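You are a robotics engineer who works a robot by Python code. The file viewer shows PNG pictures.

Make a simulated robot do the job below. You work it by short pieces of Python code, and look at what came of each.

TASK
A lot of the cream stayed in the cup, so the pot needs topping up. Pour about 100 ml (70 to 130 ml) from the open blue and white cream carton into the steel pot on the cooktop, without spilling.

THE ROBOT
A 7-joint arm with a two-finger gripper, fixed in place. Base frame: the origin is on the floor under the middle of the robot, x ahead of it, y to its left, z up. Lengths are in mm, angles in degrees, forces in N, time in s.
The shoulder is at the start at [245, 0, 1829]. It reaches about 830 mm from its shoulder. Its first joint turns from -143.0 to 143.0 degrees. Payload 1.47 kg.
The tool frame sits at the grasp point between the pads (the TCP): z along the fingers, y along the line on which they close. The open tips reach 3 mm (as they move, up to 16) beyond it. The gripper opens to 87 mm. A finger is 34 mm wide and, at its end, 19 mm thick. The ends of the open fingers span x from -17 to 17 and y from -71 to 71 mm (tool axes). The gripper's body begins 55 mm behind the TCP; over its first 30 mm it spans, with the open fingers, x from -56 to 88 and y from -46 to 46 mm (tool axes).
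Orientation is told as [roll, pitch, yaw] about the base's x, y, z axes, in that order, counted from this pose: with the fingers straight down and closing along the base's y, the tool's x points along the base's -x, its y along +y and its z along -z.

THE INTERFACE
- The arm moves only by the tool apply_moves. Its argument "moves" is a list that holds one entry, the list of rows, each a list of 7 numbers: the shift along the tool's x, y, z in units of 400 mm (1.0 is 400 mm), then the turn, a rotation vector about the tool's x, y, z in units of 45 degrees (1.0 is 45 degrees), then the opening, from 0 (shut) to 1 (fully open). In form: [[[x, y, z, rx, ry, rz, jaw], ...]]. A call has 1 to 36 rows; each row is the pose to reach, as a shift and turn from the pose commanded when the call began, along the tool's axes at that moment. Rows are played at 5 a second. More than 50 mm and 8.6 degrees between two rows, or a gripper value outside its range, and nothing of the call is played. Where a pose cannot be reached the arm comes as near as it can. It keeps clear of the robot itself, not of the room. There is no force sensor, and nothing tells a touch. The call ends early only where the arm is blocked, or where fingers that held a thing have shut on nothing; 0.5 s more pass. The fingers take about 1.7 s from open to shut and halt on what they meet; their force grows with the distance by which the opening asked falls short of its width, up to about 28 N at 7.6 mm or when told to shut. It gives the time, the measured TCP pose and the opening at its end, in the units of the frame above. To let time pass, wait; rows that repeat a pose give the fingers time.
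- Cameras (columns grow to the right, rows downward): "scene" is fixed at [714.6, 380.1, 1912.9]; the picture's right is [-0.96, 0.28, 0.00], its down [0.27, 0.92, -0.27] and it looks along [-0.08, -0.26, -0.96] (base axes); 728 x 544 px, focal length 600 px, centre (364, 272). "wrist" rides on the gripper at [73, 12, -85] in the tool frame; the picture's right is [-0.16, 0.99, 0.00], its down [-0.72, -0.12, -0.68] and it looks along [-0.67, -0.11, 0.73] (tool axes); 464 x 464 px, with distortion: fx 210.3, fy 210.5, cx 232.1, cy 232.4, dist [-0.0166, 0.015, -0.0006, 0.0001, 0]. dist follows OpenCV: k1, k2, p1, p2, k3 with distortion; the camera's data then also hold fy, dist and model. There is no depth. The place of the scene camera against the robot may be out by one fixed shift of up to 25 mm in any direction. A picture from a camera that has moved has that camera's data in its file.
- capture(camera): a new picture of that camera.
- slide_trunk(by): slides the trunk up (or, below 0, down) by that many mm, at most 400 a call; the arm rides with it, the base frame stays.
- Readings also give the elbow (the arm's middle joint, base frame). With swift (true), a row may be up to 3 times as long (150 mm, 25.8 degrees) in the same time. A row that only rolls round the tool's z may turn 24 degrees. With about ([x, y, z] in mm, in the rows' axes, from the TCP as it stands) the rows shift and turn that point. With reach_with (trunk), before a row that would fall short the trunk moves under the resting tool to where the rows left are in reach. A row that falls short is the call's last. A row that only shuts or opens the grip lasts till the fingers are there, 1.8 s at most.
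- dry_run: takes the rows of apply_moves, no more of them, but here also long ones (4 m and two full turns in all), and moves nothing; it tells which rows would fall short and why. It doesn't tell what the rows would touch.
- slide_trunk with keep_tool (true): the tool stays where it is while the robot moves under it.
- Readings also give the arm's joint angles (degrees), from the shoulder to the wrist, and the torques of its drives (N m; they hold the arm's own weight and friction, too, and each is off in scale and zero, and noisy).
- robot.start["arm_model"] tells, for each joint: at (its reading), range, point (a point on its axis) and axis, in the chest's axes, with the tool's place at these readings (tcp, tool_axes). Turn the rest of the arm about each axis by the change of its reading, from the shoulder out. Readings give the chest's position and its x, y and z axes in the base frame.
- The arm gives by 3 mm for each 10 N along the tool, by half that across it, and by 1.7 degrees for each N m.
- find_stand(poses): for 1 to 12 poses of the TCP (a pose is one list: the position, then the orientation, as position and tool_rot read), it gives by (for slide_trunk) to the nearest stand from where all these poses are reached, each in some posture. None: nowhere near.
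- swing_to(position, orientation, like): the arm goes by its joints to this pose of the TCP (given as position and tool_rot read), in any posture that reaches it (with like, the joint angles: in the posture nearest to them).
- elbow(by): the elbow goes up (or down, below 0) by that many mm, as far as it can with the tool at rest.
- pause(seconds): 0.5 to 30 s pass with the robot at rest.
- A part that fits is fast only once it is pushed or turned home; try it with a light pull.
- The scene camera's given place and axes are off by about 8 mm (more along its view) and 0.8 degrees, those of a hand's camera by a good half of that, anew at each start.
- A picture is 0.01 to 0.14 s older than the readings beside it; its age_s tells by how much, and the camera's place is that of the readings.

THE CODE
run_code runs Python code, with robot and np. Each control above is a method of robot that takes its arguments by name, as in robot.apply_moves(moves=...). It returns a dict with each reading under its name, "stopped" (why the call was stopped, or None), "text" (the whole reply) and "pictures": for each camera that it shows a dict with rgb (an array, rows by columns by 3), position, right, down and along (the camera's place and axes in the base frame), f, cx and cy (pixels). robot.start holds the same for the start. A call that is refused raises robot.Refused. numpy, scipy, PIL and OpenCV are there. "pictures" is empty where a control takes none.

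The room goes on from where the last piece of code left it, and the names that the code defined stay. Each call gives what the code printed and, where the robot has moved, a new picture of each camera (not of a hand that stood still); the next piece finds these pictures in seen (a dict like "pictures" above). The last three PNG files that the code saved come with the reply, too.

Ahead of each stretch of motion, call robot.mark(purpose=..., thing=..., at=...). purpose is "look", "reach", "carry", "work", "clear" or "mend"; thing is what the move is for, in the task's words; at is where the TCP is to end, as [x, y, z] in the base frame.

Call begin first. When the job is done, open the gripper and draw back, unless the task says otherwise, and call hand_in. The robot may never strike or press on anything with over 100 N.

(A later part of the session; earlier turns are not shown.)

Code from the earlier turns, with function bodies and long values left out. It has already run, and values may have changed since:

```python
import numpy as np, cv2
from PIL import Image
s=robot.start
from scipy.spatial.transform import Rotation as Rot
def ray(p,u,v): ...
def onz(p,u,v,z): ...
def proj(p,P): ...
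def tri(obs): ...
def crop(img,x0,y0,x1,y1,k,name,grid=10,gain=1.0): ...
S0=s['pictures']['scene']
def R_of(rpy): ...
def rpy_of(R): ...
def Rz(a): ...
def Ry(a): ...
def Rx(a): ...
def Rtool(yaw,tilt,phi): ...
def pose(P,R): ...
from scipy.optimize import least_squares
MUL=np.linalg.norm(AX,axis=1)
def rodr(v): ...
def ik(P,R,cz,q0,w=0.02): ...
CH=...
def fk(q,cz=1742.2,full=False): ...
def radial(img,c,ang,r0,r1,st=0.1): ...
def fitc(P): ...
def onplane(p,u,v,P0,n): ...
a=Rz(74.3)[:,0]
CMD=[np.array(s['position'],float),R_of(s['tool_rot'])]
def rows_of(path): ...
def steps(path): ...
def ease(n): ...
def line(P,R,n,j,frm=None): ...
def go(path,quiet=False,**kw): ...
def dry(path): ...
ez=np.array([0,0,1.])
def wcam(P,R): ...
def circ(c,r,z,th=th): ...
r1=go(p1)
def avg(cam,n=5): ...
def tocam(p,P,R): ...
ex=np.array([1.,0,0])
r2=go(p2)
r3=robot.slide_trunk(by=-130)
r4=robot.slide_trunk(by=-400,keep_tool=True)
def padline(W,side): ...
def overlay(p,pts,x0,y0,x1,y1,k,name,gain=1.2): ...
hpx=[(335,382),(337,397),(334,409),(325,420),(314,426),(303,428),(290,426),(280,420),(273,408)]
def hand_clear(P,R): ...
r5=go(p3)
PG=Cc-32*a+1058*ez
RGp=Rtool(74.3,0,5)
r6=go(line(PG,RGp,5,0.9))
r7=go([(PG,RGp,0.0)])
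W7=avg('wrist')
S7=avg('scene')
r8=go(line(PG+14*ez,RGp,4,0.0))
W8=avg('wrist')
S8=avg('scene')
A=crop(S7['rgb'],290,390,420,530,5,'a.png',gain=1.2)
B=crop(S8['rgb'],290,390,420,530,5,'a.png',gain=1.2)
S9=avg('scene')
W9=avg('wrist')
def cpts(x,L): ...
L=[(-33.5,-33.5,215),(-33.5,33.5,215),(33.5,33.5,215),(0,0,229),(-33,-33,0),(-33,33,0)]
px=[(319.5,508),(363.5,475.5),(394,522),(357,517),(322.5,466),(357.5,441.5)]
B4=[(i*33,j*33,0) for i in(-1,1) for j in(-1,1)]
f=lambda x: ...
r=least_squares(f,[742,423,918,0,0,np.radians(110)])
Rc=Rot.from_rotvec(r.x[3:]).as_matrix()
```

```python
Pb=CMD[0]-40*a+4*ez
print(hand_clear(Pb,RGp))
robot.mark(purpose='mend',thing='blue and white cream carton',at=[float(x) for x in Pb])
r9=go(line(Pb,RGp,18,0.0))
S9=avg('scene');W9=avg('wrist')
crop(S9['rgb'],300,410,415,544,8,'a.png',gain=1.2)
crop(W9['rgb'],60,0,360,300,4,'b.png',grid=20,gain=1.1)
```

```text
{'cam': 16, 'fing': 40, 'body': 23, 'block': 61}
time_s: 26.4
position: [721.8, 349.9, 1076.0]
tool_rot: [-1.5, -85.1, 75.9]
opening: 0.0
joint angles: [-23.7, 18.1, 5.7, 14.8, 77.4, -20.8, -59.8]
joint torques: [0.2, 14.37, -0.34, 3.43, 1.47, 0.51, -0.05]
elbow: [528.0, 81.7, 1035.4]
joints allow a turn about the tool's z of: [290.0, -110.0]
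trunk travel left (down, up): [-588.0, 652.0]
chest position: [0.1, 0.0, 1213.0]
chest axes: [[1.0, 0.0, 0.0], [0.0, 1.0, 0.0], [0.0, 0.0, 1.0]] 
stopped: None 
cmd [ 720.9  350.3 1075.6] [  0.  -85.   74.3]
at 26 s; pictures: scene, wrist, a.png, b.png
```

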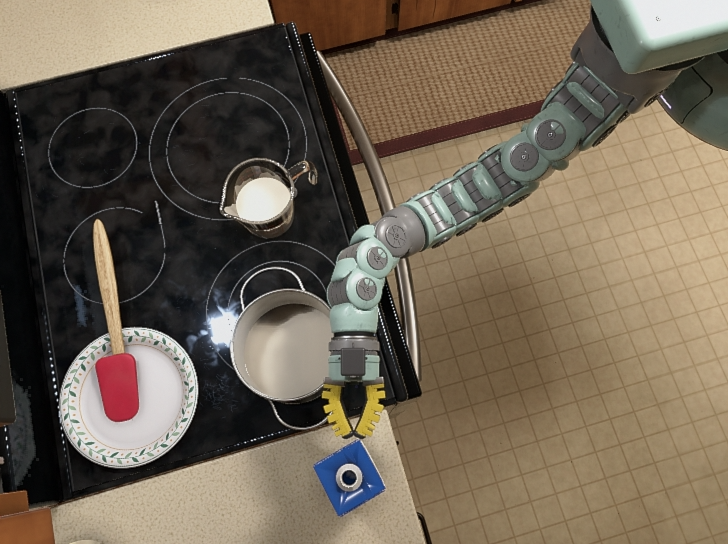

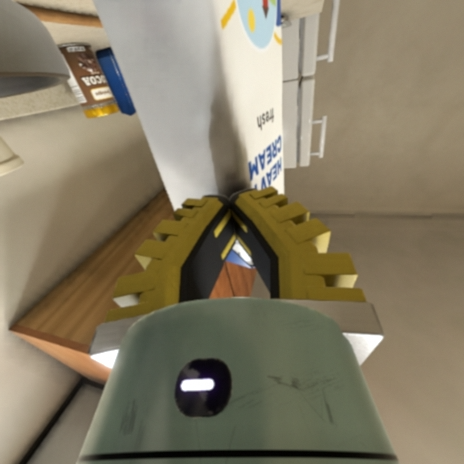

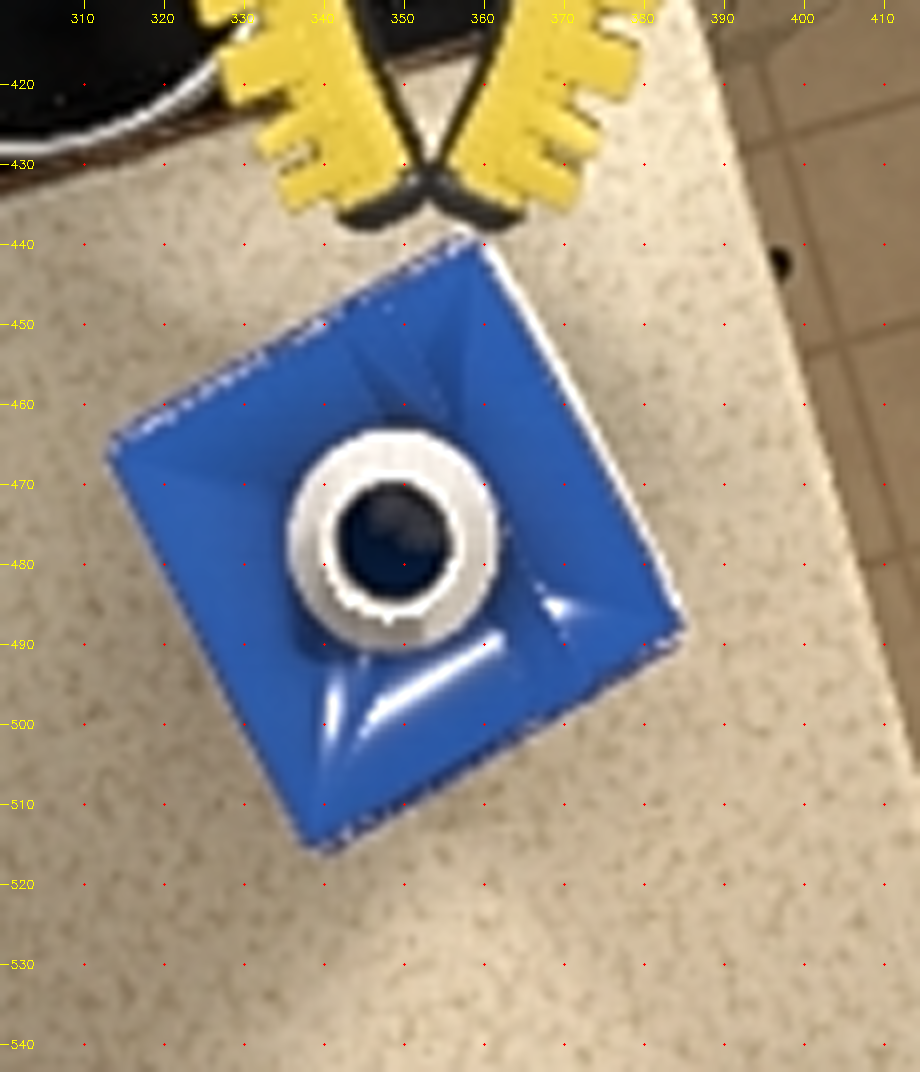

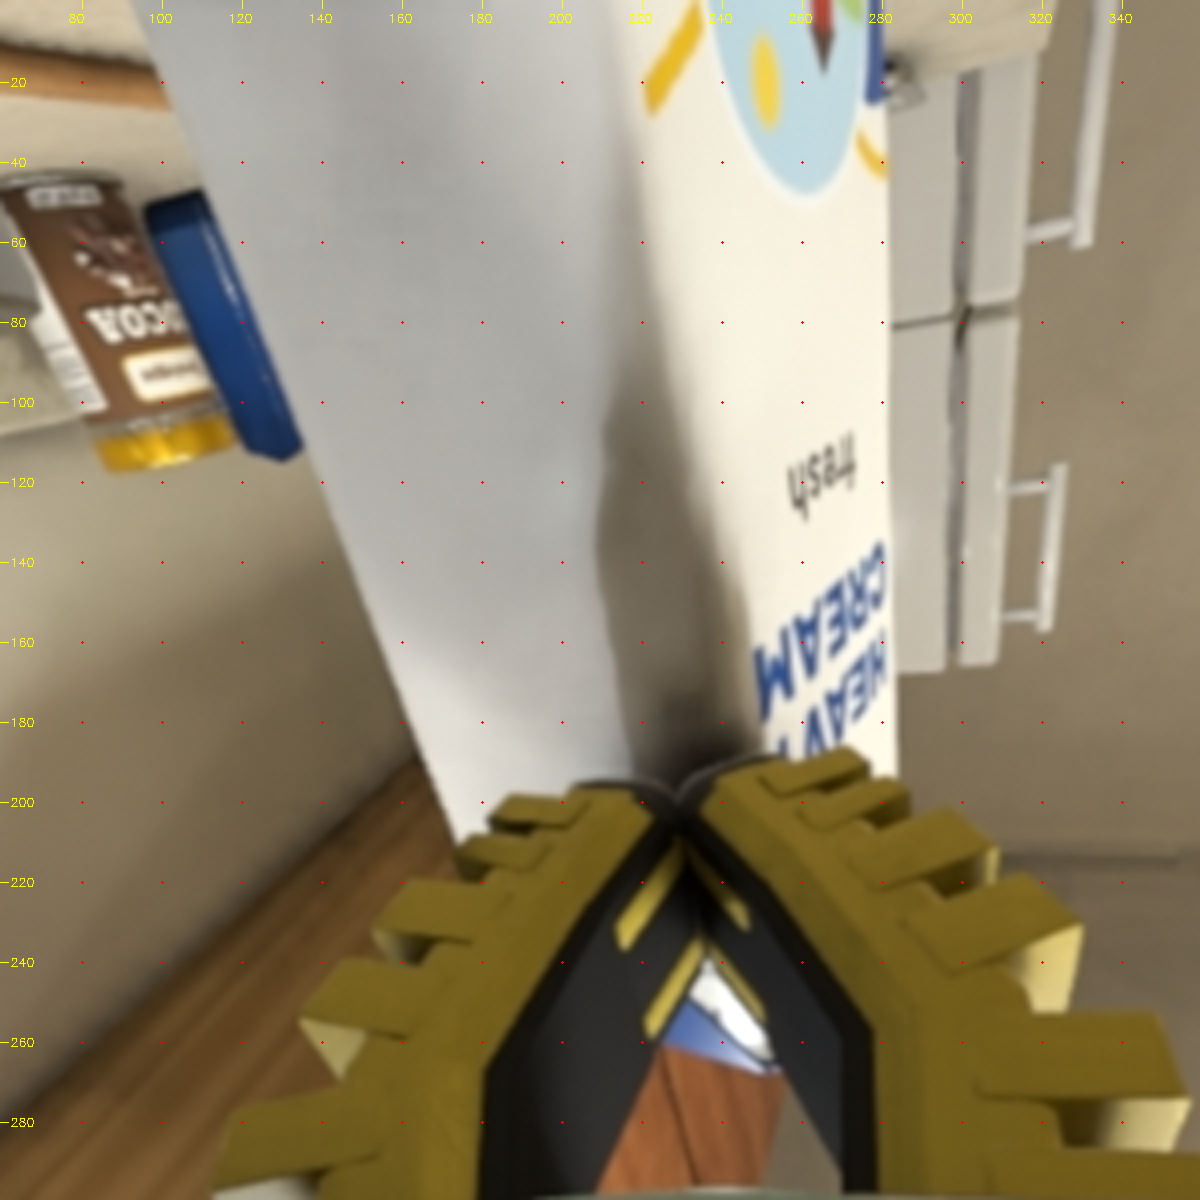

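```python
xl=r.x.copy()
P9=np.array(r9['position']);R9=R_of(r9['tool_rot']);ST9=tocam(S9,P9,R9)
tips=np.array([onplane(ST9,*p,-12*ex,ex) for p in [(353,433.5),(357,436.5),(361.5,438.2),(365,436.5),(369.5,435.5),(345,438.2),(336.5,436)]]);print(tips.round(1))
P8=np.array(r8['position']);R8=R_of(r8['tool_rot'])
for xx in(-12,12):
    t=tips.copy();t[:,0]=xx;Lc=Rot.from_rotvec(xl[3:]).inv().apply(P8+t@R8.T-xl[:3]);print(xx,np.c_[Lc,np.hypot(Lc[:,0],Lc[:,1])].round(1))
# grasp state
P7=np.array(r7['position']);R7=R_of(r7['tool_rot']);ST7=tocam(S7,P7,R7)
top=np.array([onz(S7,*p,1125) for p in [(326,456),(378.7,454.7),(380.3,513),(326.7,513.7)]]).mean(0);print(top,R7.T@(top-[0.2,0.7,66]-P7))
print(np.array([onplane(ST7,*p,-15*ex,ex) for p in [(342,419),(337,434),(333.5,453),(365.5,418),(371.5,432),(375,453),(379.5,465),(384,469.5)]]).round(1))
cs=[(312.7,466.5),(359,439.5),(385.3,489),(338.3,516.3)]
Pc=np.array([onz(S9,*c,1125) for c in cs]);print(Pc.mean(0).round(1),np.linalg.norm(Pc-np.roll(Pc,1,0),axis=1).round(1),[float(round(np.degrees(np.arctan2(*(Pc[i]-Pc[i-1])[[1,0]])),1)) for i in range(4)])
# torque model
def reg(q,cz):
    P,R,pts,axs=fk(np.array(q,float),cz,True)
    coms=list((pts[:-1]+pts[1:])/2)+[P-70*R[:,2]]
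    Y=np.zeros((7,15));J=np.zeros((7,6))
    for h,(j,_,_) in enumerate(CH):
        for l in range(h,15): Y[j,l]+=axs[h]@np.cross((coms[l]-pts[h])/1000,[0,0,9.81])
        J[j,:3]+=np.cross(axs[h],(P-pts[h])/1000);J[j,3:]+=axs[h]
    return Y,J
free=[s,r1,r2,r3,r4,r5,r6,r9]
GM=np.zeros((15,4));GM[:6,0]=1;GM[6:10,1]=1;GM[10:14,2]=1;GM[14,3]=1
for div in (np.ones(7),MUL):
    A=np.vstack([reg(x['joint angles'],0)[0]@GM/div[:,None] for x in free]);b=np.concatenate([x['joint torques'] for x in free])
    m=np.linalg.lstsq(A,b,rcond=None)[0];print(m.round(2),(A@m-b).reshape(-1,7).std(0).round(2),(A@m-b).reshape(-1,7).mean(0).round(2))
print(reg(r7['joint angles'],0)[1].round(2))
crop(S7['rgb'],305,405,400,490,12,'a.png',grid=5,gain=1.2)
crop(W7['rgb'],110,150,350,310,5,'b.png',gain=1.0)
```

```text
[[-12.    0.6  15.9]
 [-12.    5.9  19.8]
 [-12.   11.8  22.1]
 [-12.   16.5  19.9]
 [-12.   22.5  18.7]
 [-12.  -10.1  21.8]
 [-12.  -21.4  18.8]]
-12 [[-38.8  24.6 158.4  45.9]
 [-32.6  26.8 159.   42.2]
 [-27.5  30.5 159.5  41.1]
 [-26.7  35.6 159.5  44.5]
 [-24.4  41.2 159.6  47.9]
 [-39.8  12.4 158.5  41.7]
 [-48.5   4.6 157.7  48.7]]
12 [[-36.2  24.1 134.5  43.5]
 [-30.   26.3 135.2  39.9]
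 [-24.9  30.  135.7  39. ]
 [-24.1  35.1 135.7  42.5]
 [-21.7  40.8 135.8  46.2]
 [-37.2  11.9 134.7  39.1]
 [-45.9   4.2 133.9  46.1]]
[ 742.08724654  425.04499675 1125.        ] [-4.69941292 -0.35210954 36.18916795]
[[-15.  -15.2 -44.7]
 [-15.  -22.1 -25.1]
 [-15.  -27.   -0.5]
 [-15.   16.7 -45.5]
 [-15.   24.5 -27. ]
 [-15.   28.7   0.4]
 [-15.   34.4  15.9]
 [-15.   40.3  21.8]]
[ 744.9  416.2 1125. ] [66.6 66.4 67.5 65.9] [-77.0, -167.0, 102.6, 12.2]
[-0.17  0.52 -0.08  0.35] [0.23 1.19 0.61 0.62 0.42 0.12 0.03] [-0.07 -0.9   0.41  1.02 -0.76  0.17  0.  ]
[0.71 0.55 0.21 0.75] [0.23 0.86 0.34 0.38 0.13 0.15 0.03] [-0.07 -0.66  0.27  0.94 -0.19  0.24  0.  ]
[[ 0.39 -0.49  0.    0.    0.   -1.  ]
 [ 0.31  0.15  1.75  1.28 -2.71  0.  ]
 [ 0.62 -0.72 -0.14 -0.86 -0.4  -1.76]
 [-0.07  0.05  1.4   1.36 -3.76  0.2 ]
 [-0.05  0.03  0.19  0.92  0.34  0.21]
 [ 0.61 -0.21  0.21  0.83 -0.5  -2.84]
 [-0.    0.   -0.    0.27  0.96 -0.09]]
at 26 s; pictures: a.png, b.png
```

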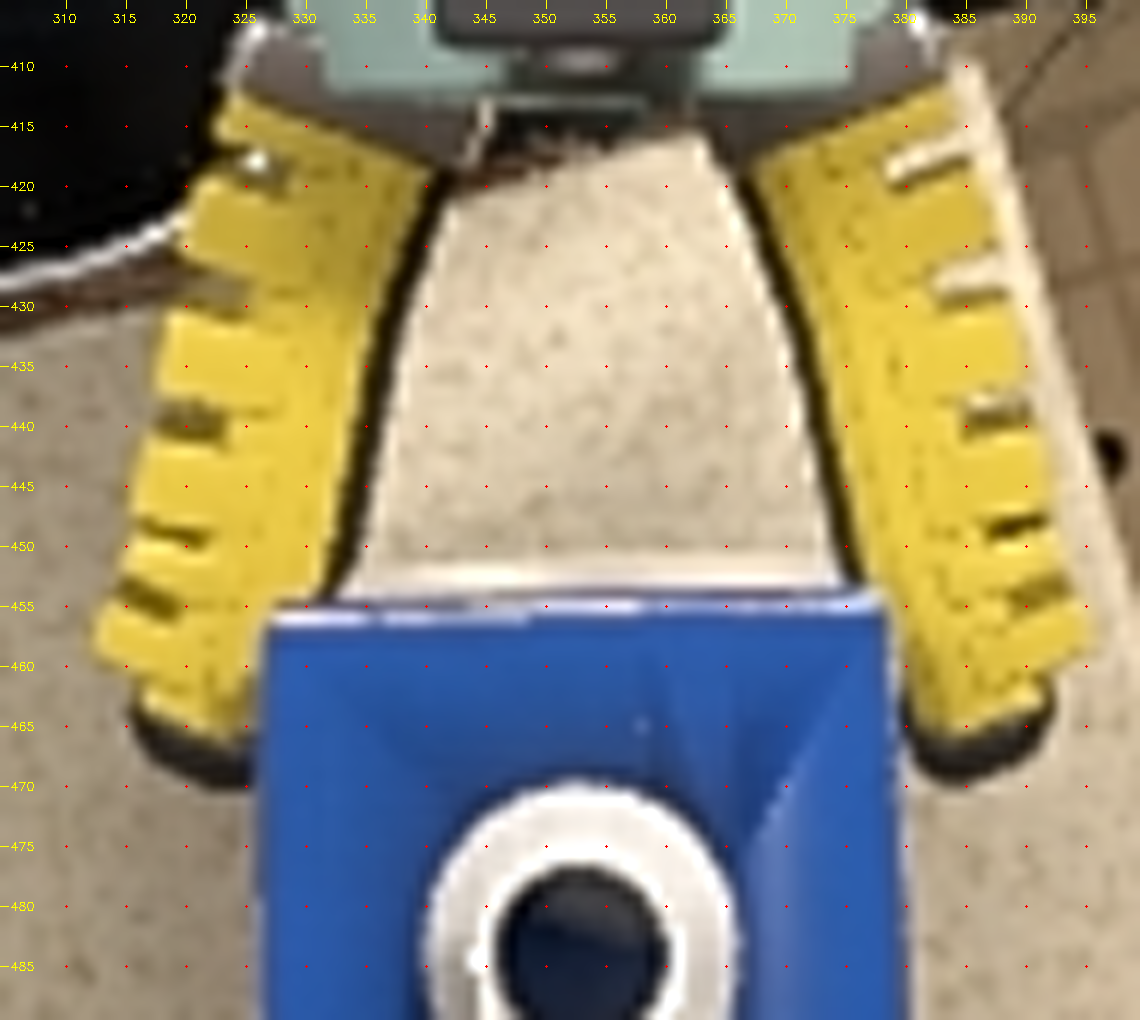

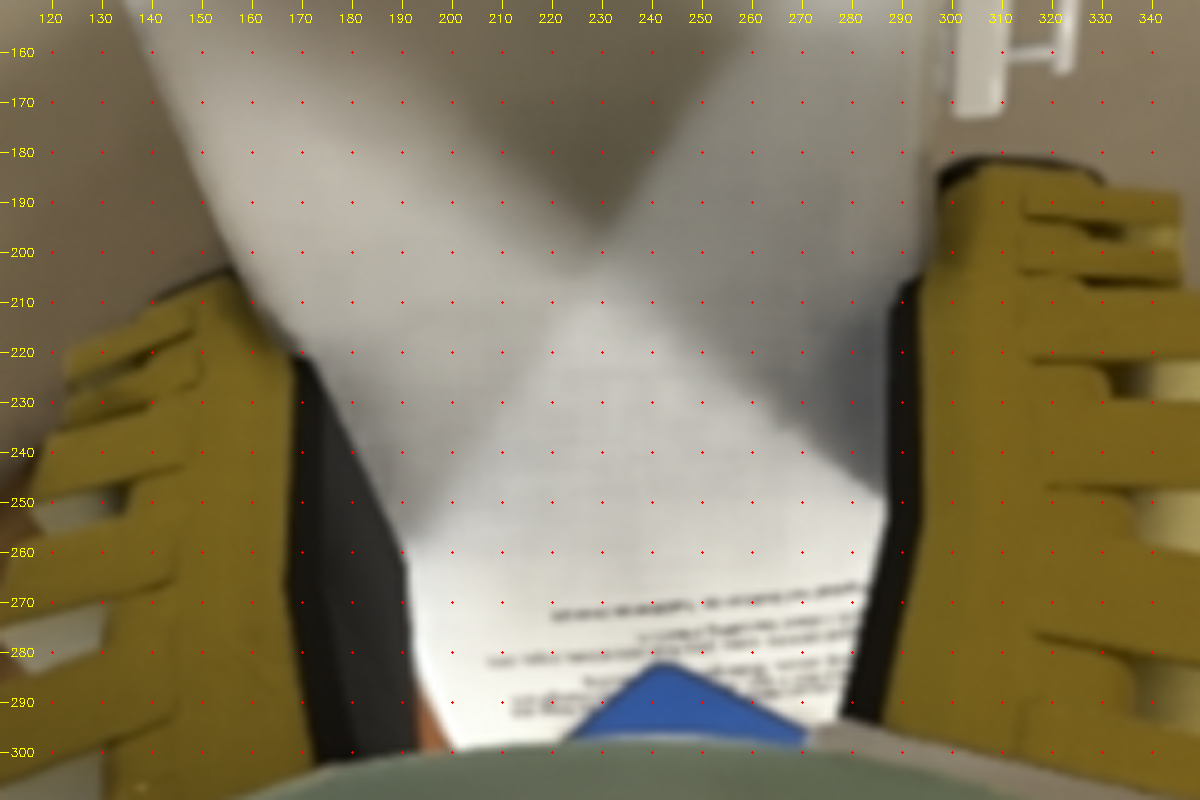

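```python
C2=np.array([744.3,412.7,0]);Y2=12.6;a2=Rz(Y2)[:,0]
d0=C2[:2]-CMD[0][:2];rad0=np.linalg.norm(d0);an0=np.degrees(np.arctan2(d0[1],d0[0]))
n=13;path=[]
for i,t in enumerate(ease(n)):
    u=(i+1)/n;an=an0+(Y2-an0)*t;yaw=74.3+(Y2-74.3)*t
    rad=rad0+(72-rad0)*t+14*np.sin(np.pi*u**0.8)
    path.append((C2-rad*Rz(an)[:,0]+CMD[0][2]*ez,Rtool(yaw,0,5*(1-t)),float(np.clip((i-1)/7,0,1))))
print([hand_clear(P,R)['cam'] for P,R,j in path])
dry(path)
q=np.array(r9['joint angles'])
for P,R,cz in [(path[6][0],path[6][1],1213),(path[-1][0],path[-1][1],1213),(C2+6*a2+1015*ez,Rtool(Y2,0,0),1152),(C2+6*a2+1015*ez,Rtool(0,0,0),1152),(C2+6*a2+1015*ez,Rtool(-5,0,0),1152)]:
    q,e=ik(P,R,cz,q);print(q.round(),round(e,1),fk(q,cz,True)[2][[7,9,11,12,13]].round().tolist())
print(robot.find_stand(poses=[pose(C2+6*a2+1015*ez,Rtool(Y2,0,0.5))])['text'])
```

```text
[17, 24, 37, 53, 71, 91, 111, 127, 137, 145, 150, 152, 152]
(np.float64(9.901270966032234), np.float64(7.461458937669453)) every row is in reach
[-36.  10.  -5.  26.  -3. -15.  -6.] 0.0 [[342.0, 95.0, 976.0], [411.0, 155.0, 985.0], [469.0, 193.0, 1050.0], [502.0, 217.0, 1072.0], [539.0, 246.0, 1083.0]]
[-62.  15.   2.  18. -64. -18.  55.] 0.0 [[334.0, 152.0, 1006.0], [382.0, 232.0, 1007.0], [423.0, 306.0, 1051.0], [455.0, 336.0, 1067.0], [496.0, 357.0, 1076.0]]
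[-56.  22.   2.   9. -77. -13.  76.] 0.0 [[377.0, 178.0, 1000.0], [435.0, 251.0, 993.0], [493.0, 325.0, 1007.0], [530.0, 354.0, 1012.0], [572.0, 374.0, 1015.0]]
[-54.  29.  -2.  -2. -99. -19. 106.] 7.6 [[385.0, 206.0, 1069.0], [434.0, 284.0, 1053.0], [484.0, 362.0, 1030.0], [520.0, 391.0, 1021.0], [564.0, 407.0, 1017.0]]
[-55.  29.  -2.  -2. -97. -21. 105.] 20.5 [[381.0, 209.0, 1071.0], [429.0, 288.0, 1055.0], [477.0, 367.0, 1033.0], [514.0, 396.0, 1025.0], [558.0, 410.0, 1020.0]]
by: -200.0
at 26 s; pictures: scene, wrist
```

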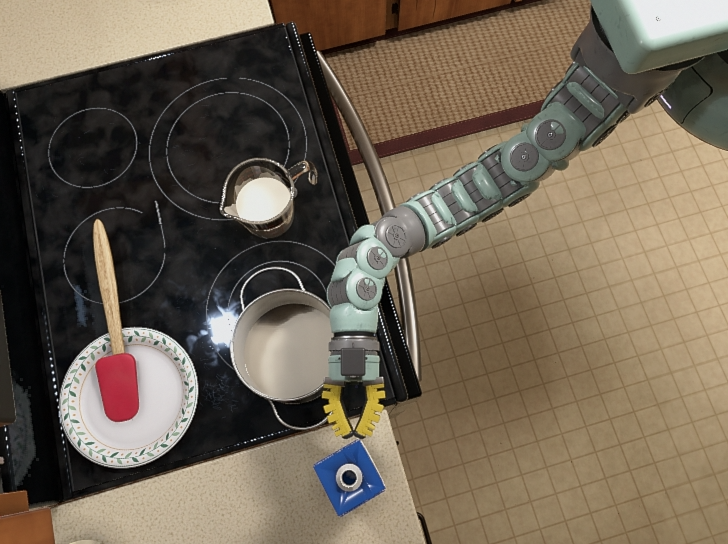

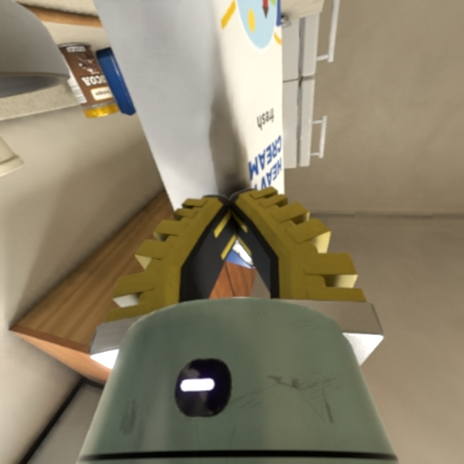

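```python
Y2=19.0;a2=Rz(Y2)[:,0]
n=12;path=[]
for i,t in enumerate(ease(n)):
    u=(i+1)/n;an=an0+(Y2-an0)*t;yaw=74.3+(Y2-74.3)*t
    rad=rad0+(66-rad0)*t+15*np.sin(np.pi*u**0.8)
    path.append((C2-rad*Rz(an)[:,0]+CMD[0][2]*ez,Rtool(yaw,0,5*(1-t)),float(np.clip((i-1)/7,0,1))))
d=robot.dry_run(moves=[rows_of(path)])['text'];print(steps(path),d);assert d.startswith('every')
robot.mark(purpose='mend',thing='blue and white cream carton',at=[float(x) for x in C2+5*a2+1014*ez])
r10=go(path)
assert not r10['stopped']
r11=robot.slide_trunk(by=-61);print(r11['text']);CMD[0]=CMD[0]-61*ez
S11=avg('scene');W11=avg('wrist')
crop(S11['rgb'],295,380,480,544,6,'a.png',gain=1.2)
```

```text
(np.float64(9.252684192542858), np.float64(7.185500873295206)) every row is in reach
time_s: 29.1
position: [681.4, 391.7, 1074.9]
tool_rot: [44.8, -90.0, -25.7]
opening: 86.8
joint angles: [-63.2, 13.3, 7.5, 20.3, -45.9, -16.7, 47.3]
joint torques: [-0.12, 12.38, 2.13, 3.64, -1.04, 0.67, -0.05]
elbow: [399.3, 205.7, 1000.6]
joints allow a turn about the tool's z of: [130.0, -240.0]
trunk travel left (down, up): [-588.0, 652.0]
chest position: [0.8, -0.8, 1211.3]
chest axes: [[1.0, 0.0, 0.0001], [0.0, 1.0, 0.0001], [-0.0001, -0.0001, 1.0]] 
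stopped: None 
cmd [ 681.9  391.2 1075.6] [ 19. -90.   0.]
time_s: 30.5
position: [681.1, 389.7, 1014.1]
tool_rot: [138.2, -89.9, -119.4]
opening: 86.8
joint angles: [-64.5, 13.4, 8.6, 20.1, -45.4, -16.9, 48.3]
joint torques: [-0.02, 12.34, 2.07, 3.66, -1.17, 0.73, 0.05]
elbow: [399.2, 206.6, 938.4]
trunk travel left (down, up): [-527.0, 713.0]
chest position: [-0.3, -0.7, 1151.0]
chest axes: [[1.0, 0.0, 0.0002], [0.0, 1.0, 0.0], [-0.0002, 0.0, 1.0]]
at 30 s; pictures: scene, wrist, a.png
```

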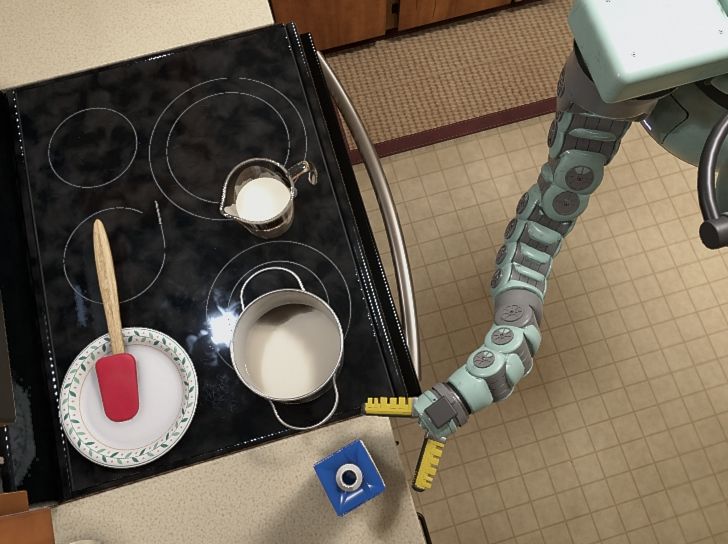

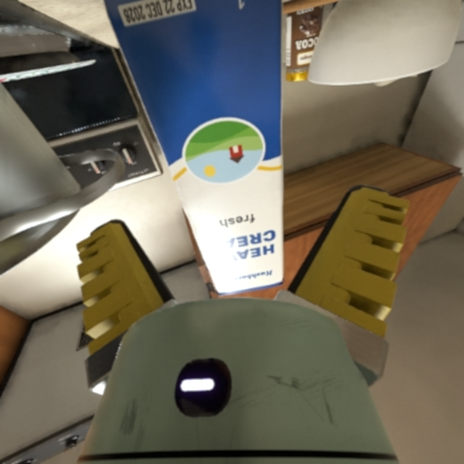

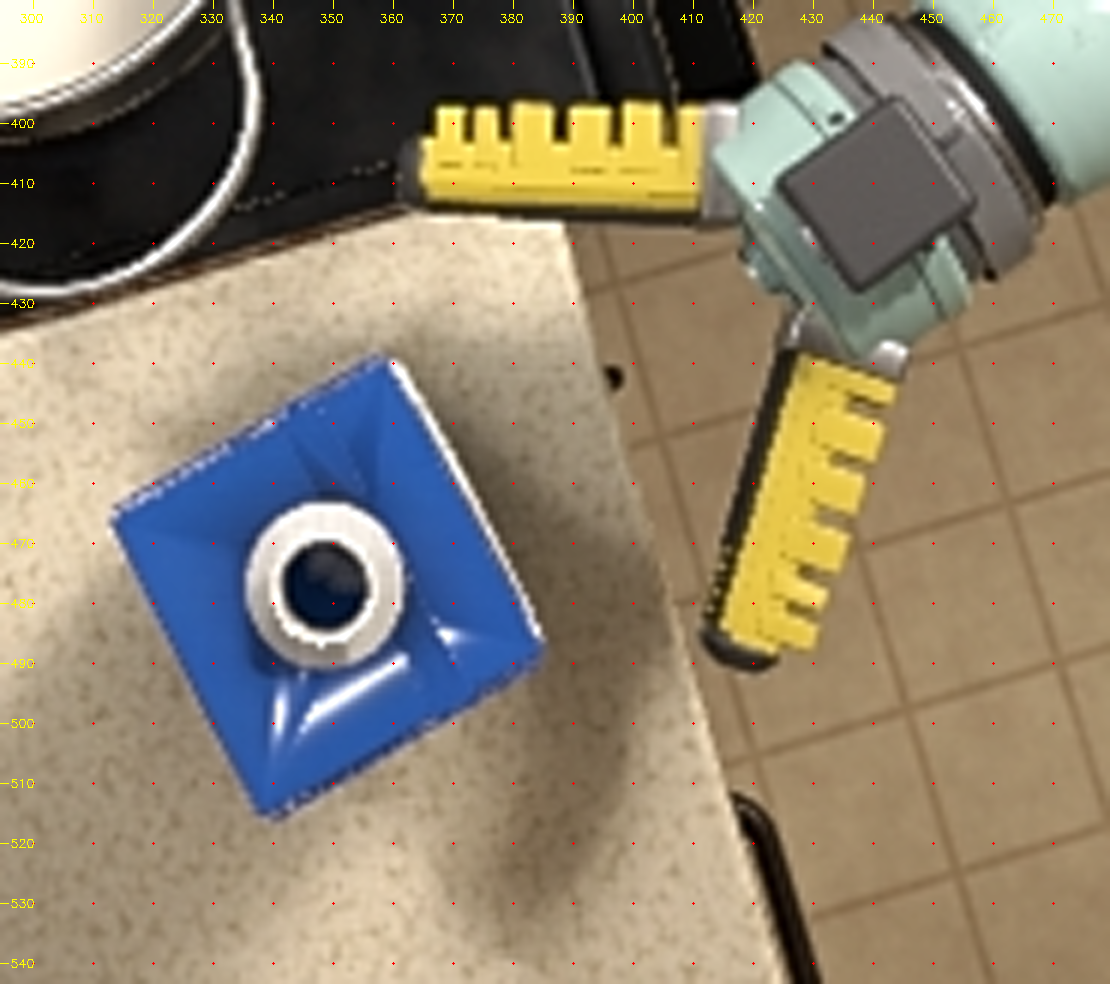

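```python
P11=np.array(r11['position']);R11=R_of(r11['tool_rot']);ST=tocam(S11,P11,R11)
fr=np.array([onplane(ST,*p,0*ex,ex) for p in [(366,414.8),(410,416.8)]]);fl=np.array([onplane(ST,*p,-13*ex,ex) for p in [(413,483),(425.7,438.5)]])
cc=R11.T@(np.array([744.9,416.2,1014])-P11);print(fr.round(1),fl.round(1),cc.round(1))
for adv in (60,66,70,72):
    c=cc[1:]-[0,adv];ds=[]
    for f_ in(fr,fl):
        t=f_[0,1:]-f_[1,1:];t/=np.linalg.norm(t);v=c-f_[1,1:];ds.append(abs(t[0]*v[1]-t[1]*v[0]))
    print(adv,np.round(ds,1))
# wrist check of the two front edges
n2=Rz(12.6)[:,0]
for uv in [(102,0),(181,200),(216,292),(283,0),(283,200),(283.5,283)]:
    X=onplane(W11,*uv,C2-33.5*n2,n2);print(uv,X.round(1),round((X-C2)@Rz(12.6)[:,1],1))
print(hand_clear(CMD[0]+70*a2,CMD[1]))
```

```text
[[  0.  -48.7   4.7]
 [  0.   -9.4 -46.2]] [[-13.   65.3   4.8]
 [-13.   27.5 -45.5]] [ 0.2  4.5 68.9]
60 [44.8 51. ]
66 [41.1 47.4]
70 [38.6 45. ]
72 [37.4 43.9]
(102, 0) [719.9 368.4 924.6] -37.9
(181, 200) [ 719.8  368.6 1012. ] -37.7
(216, 292) [ 720.   367.9 1123.5] -38.4
(283, 0) [705.4 433.4 934.1] 28.7
(283, 200) [ 705.2  433.9 1027.7] 29.2
(283.5, 283) [ 705.   434.9 1129.8] 30.2
{'cam': 103, 'fing': 13, 'body': 48, 'block': 71}
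at 30 s; pictures: none, as the robot has not moved
```

```python
pts=np.vstack([np.array([onz(S0,*p,z) for p in hpx])+[-1,-3.5,0] for z in (995,1005)])
overlay(W11,pts,0,60,180,290,5,'a.png',gain=1.3)
Pt=P11+74*a2-3.5*R11[:,1]
out=np.array([onplane(ST,*p,-15*ex,ex) for p in [(367,396.5),(361,403),(361,412),(380,396),(398,395.5),(417,396)]])
pp=np.vstack([Pt+(out+[dx,0,0])@R11.T for dx in(0,30)])
overlay(S11,pp,290,380,400,470,9,'b.png')
```

```text
at 30 s; pictures: a.png, b.png
```

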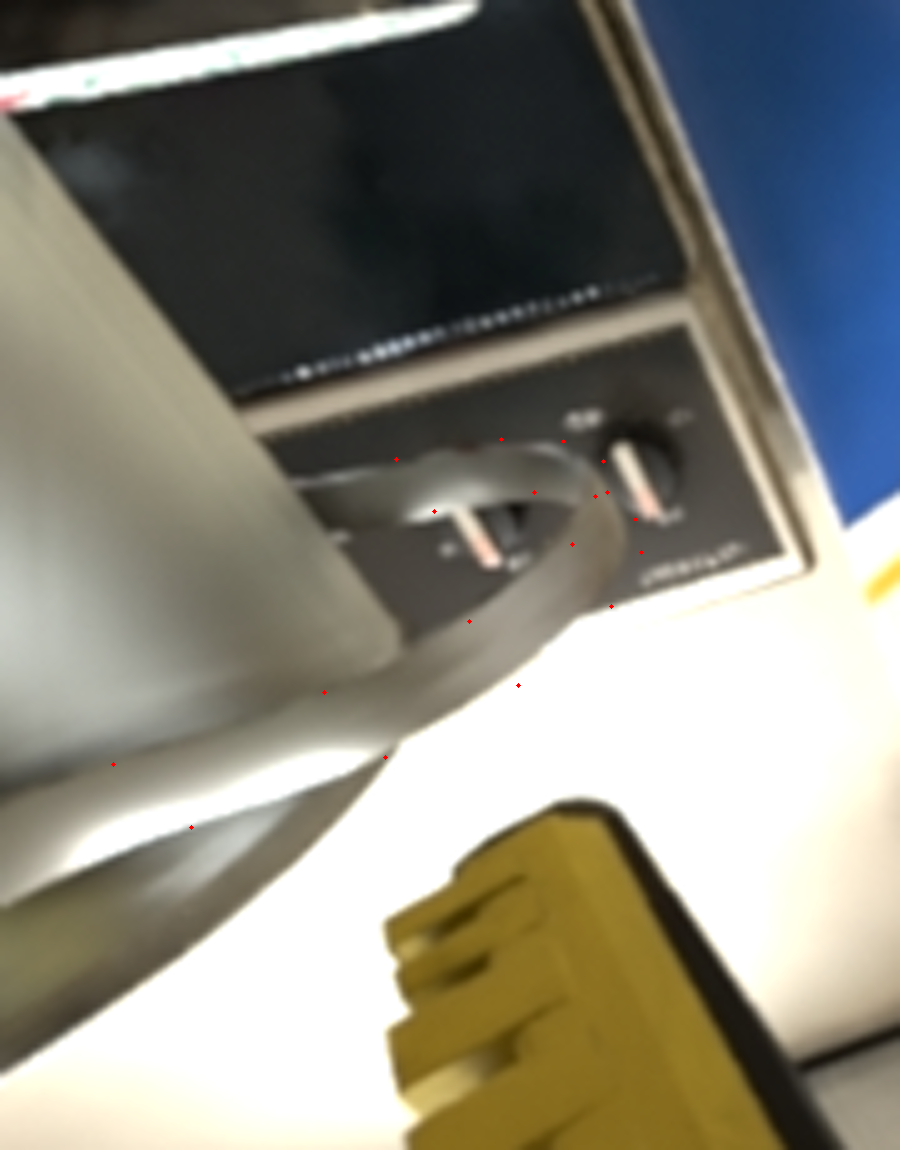

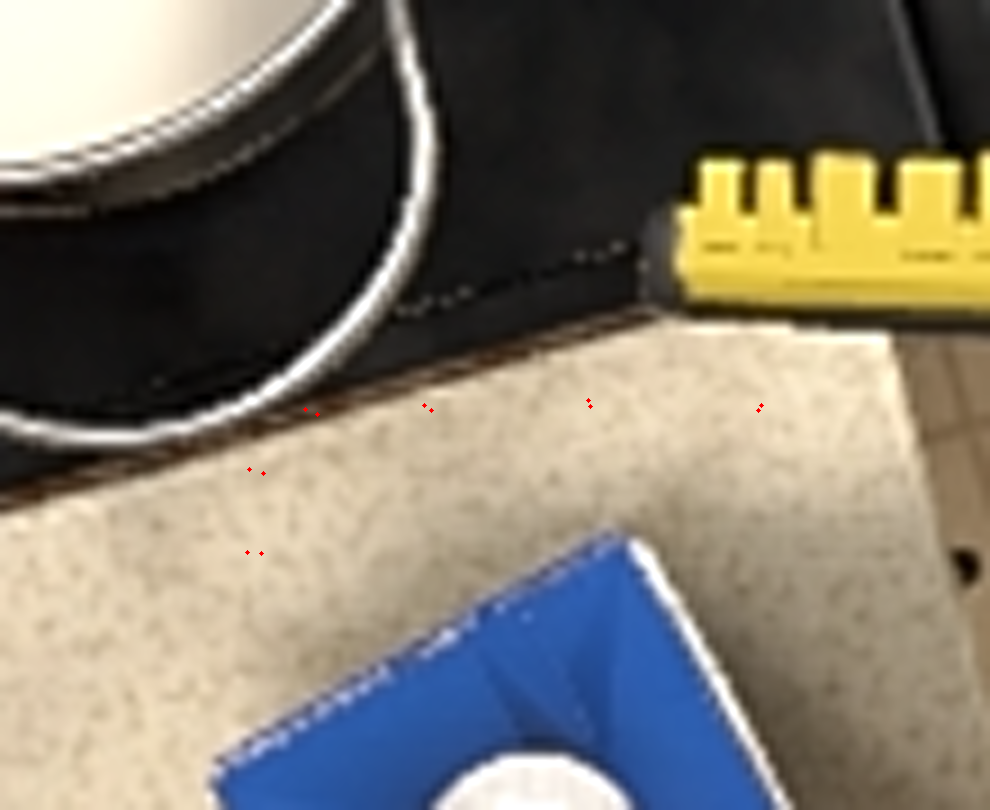

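```python
C3=P11+69*a2-4*R11[:,1];C3[2]=0;Y3=16.0;a3=Rz(Y3)[:,0]
PG=C3+4.5*a3+1025*ez;RGp=Rtool(Y3,0,0)
path=line(PG,RGp,11,1.0)
d=robot.dry_run(moves=[rows_of(path)])['text'];print(steps(path),d);assert d.startswith('every')
robot.mark(purpose='reach',thing='blue and white cream carton',at=[float(x) for x in PG])
r12=go(path)
S12=avg('scene');W12=avg('wrist')
crop(S12['rgb'],295,400,430,544,7,'a.png',gain=1.2)
```

```text
(np.float64(10.414578193116043), np.float64(0.42694451481985496)) every row is in reach
time_s: 33.1
position: [751.6, 409.1, 1023.7]
tool_rot: [-70.3, -90.0, 86.3]
opening: 86.8
joint angles: [-64.6, 20.6, 10.1, 10.1, -60.9, -11.8, 66.5]
joint torques: [0.22, 14.89, 2.11, 4.22, -0.98, 0.43, -0.03]
elbow: [438.9, 243.7, 993.6]
joints allow a turn about the tool's z of: [100.0, -320.0]
trunk travel left (down, up): [-527.0, 713.0]
chest position: [-0.5, -0.8, 1151.0]
chest axes: [[1.0, 0.0, -0.0001], [0.0, 1.0, -0.0001], [0.0001, 0.0001, 1.0]] 
stopped: None 
cmd [ 752.   409.6 1025. ] [ 16. -90.   0.]
at 33 s; pictures: scene, wrist, a.png
```

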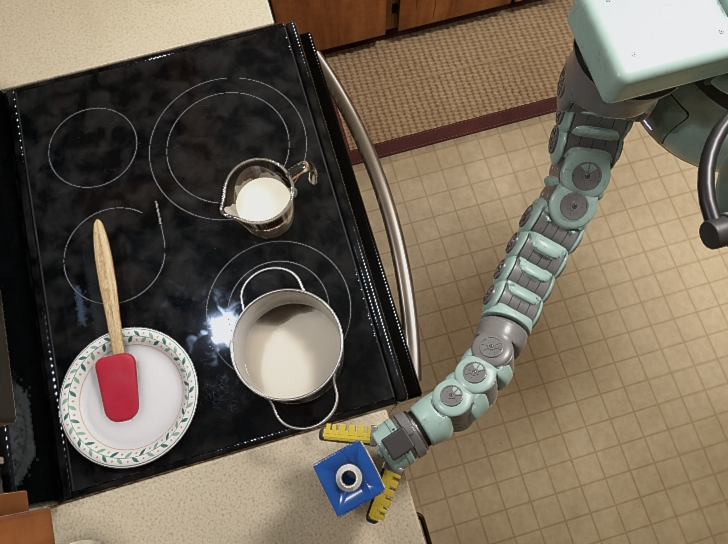

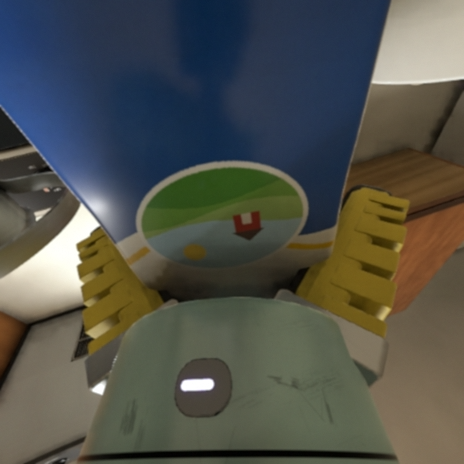

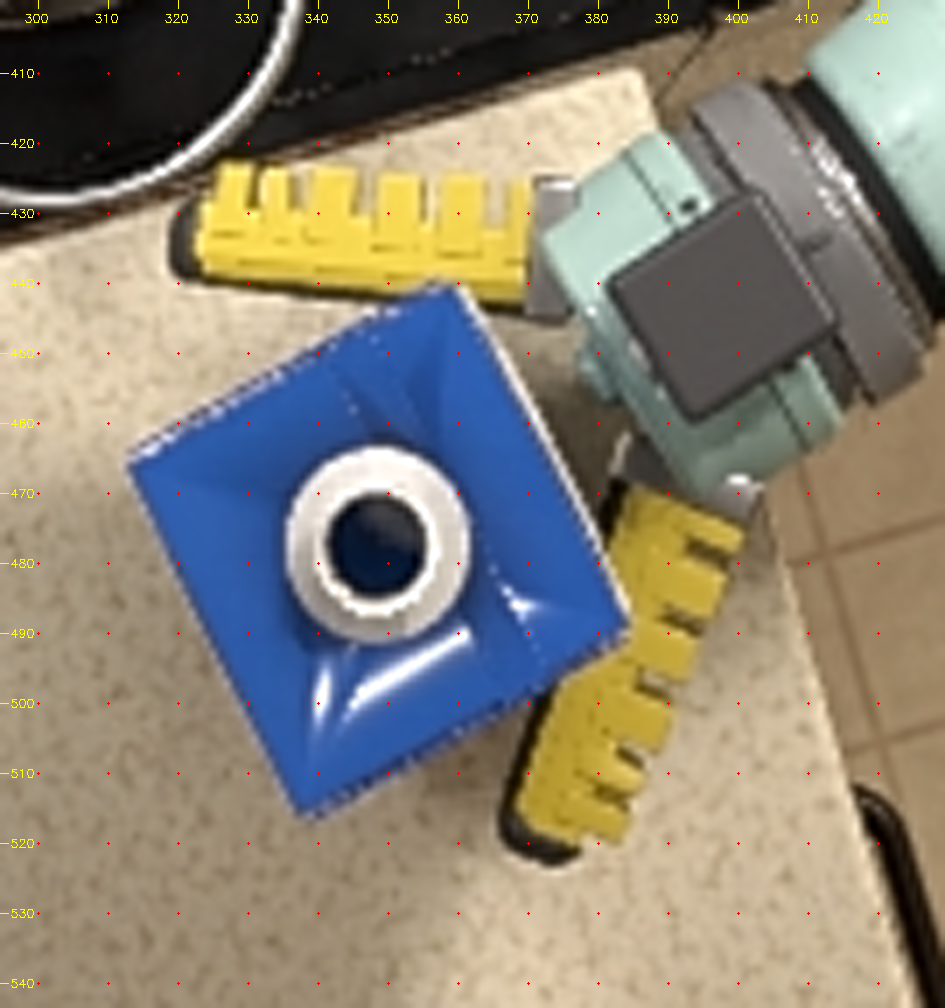

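```python
r13=go([(PG,RGp,0.72)])
S13=avg('scene');W13=avg('wrist')
crop(S13['rgb'],295,400,430,544,7,'a.png',gain=1.2)
```

```text
time_s: 34.3
position: [751.7, 409.1, 1024.0]
tool_rot: [84.7, -89.8, -68.9]
opening: 72.3
joint angles: [-64.6, 20.6, 10.1, 10.1, -60.8, -11.8, 66.5]
joint torques: [0.37, 13.61, 2.16, 2.88, -1.06, 0.27, -0.04]
elbow: [438.9, 243.7, 993.6]
joints allow a turn about the tool's z of: [100.0, -320.0]
trunk travel left (down, up): [-527.0, 713.0]
chest position: [-0.4, -0.7, 1151.0]
chest axes: [[1.0, 0.0, 0.0], [0.0, 1.0, 0.0001], [0.0, -0.0001, 1.0]] 
stopped: None 
cmd [ 752.   409.6 1025. ] [ 16. -90.   0.]
at 34 s; pictures: scene, wrist, a.png
```

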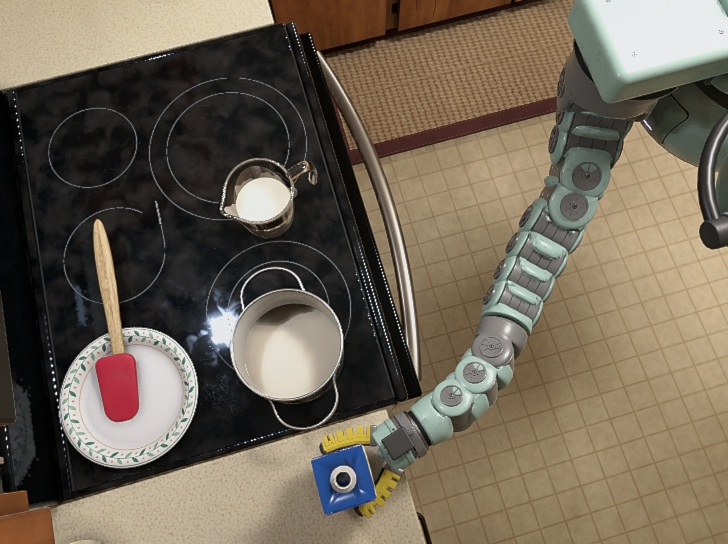

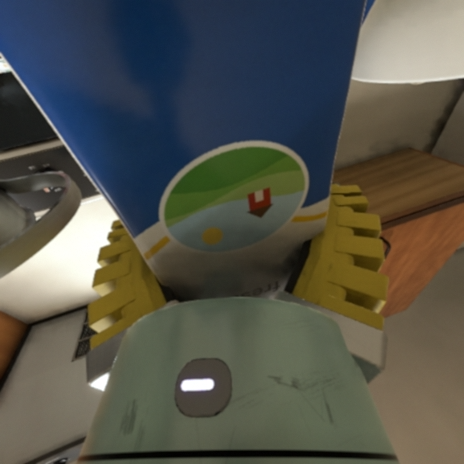

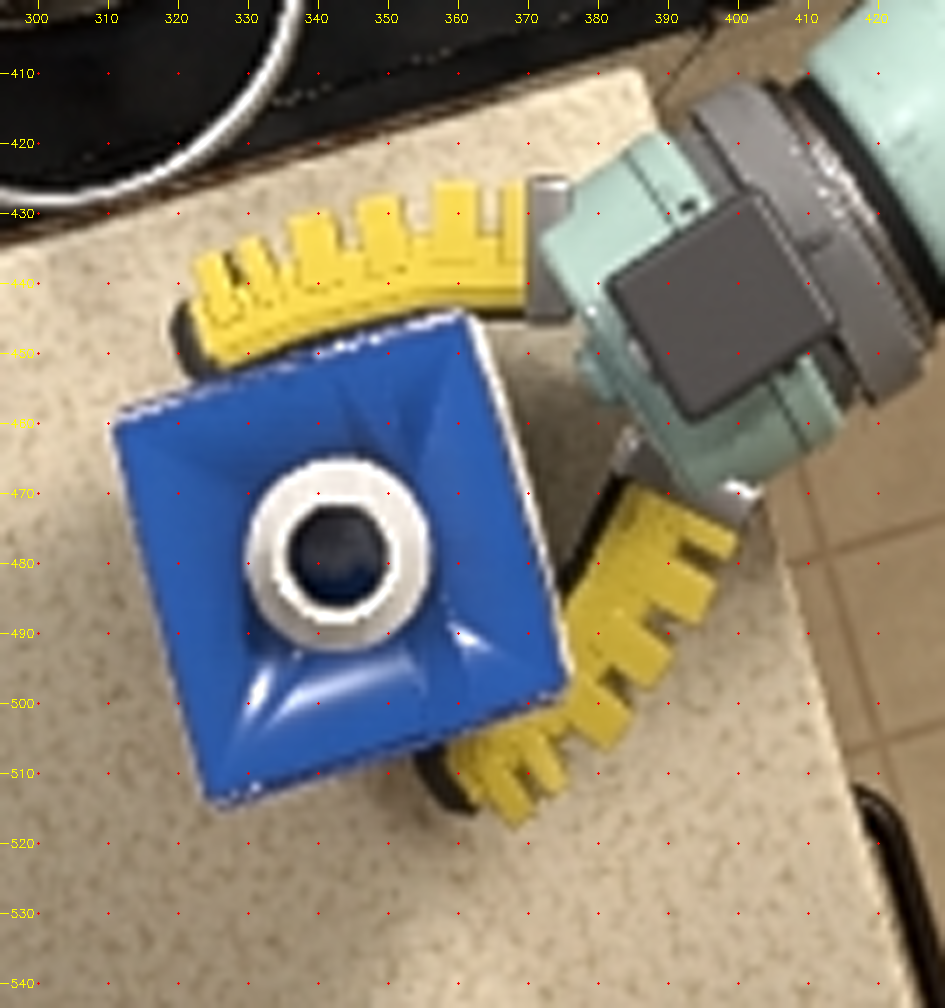

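```python
JG=0.62
robot.mark(purpose='carry',thing='blue and white cream carton',at=[float(x) for x in PG+11*ez])
r14=go(line(PG+11*ez,RGp,6,JG))
S14=avg('scene');W14=avg('wrist')
A=crop(S13['rgb'],295,400,430,544,5,'a.png',gain=1.2);B=crop(S14['rgb'],295,400,430,544,5,'a.png',gain=1.2)
Image.fromarray(np.hstack([A,B])).save('a.png')
Image.fromarray(np.hstack([W13['rgb'],W14['rgb']]).astype(np.uint8)).save('b.png')
```

```text
time_s: 35.7
position: [750.7, 408.8, 1035.0]
tool_rot: [-50.3, -89.9, 66.1]
opening: 72.3
joint angles: [-64.5, 20.8, 10.2, 10.5, -57.8, -12.1, 62.7]
joint torques: [0.33, 19.37, 2.86, 8.21, -1.37, 1.41, 0.01]
elbow: [437.9, 239.3, 995.1]
joints allow a turn about the tool's z of: [110.0, -320.0]
trunk travel left (down, up): [-527.0, 713.0]
chest position: [-0.7, -0.9, 1151.0]
chest axes: [[1.0, 0.0, -0.0004], [0.0, 1.0, -0.0002], [0.0004, 0.0002, 1.0]] 
stopped: None 
cmd [ 752.   409.6 1036. ] [ 16. -90.   0.]
at 36 s; pictures: scene, wrist, a.png, b.png
```

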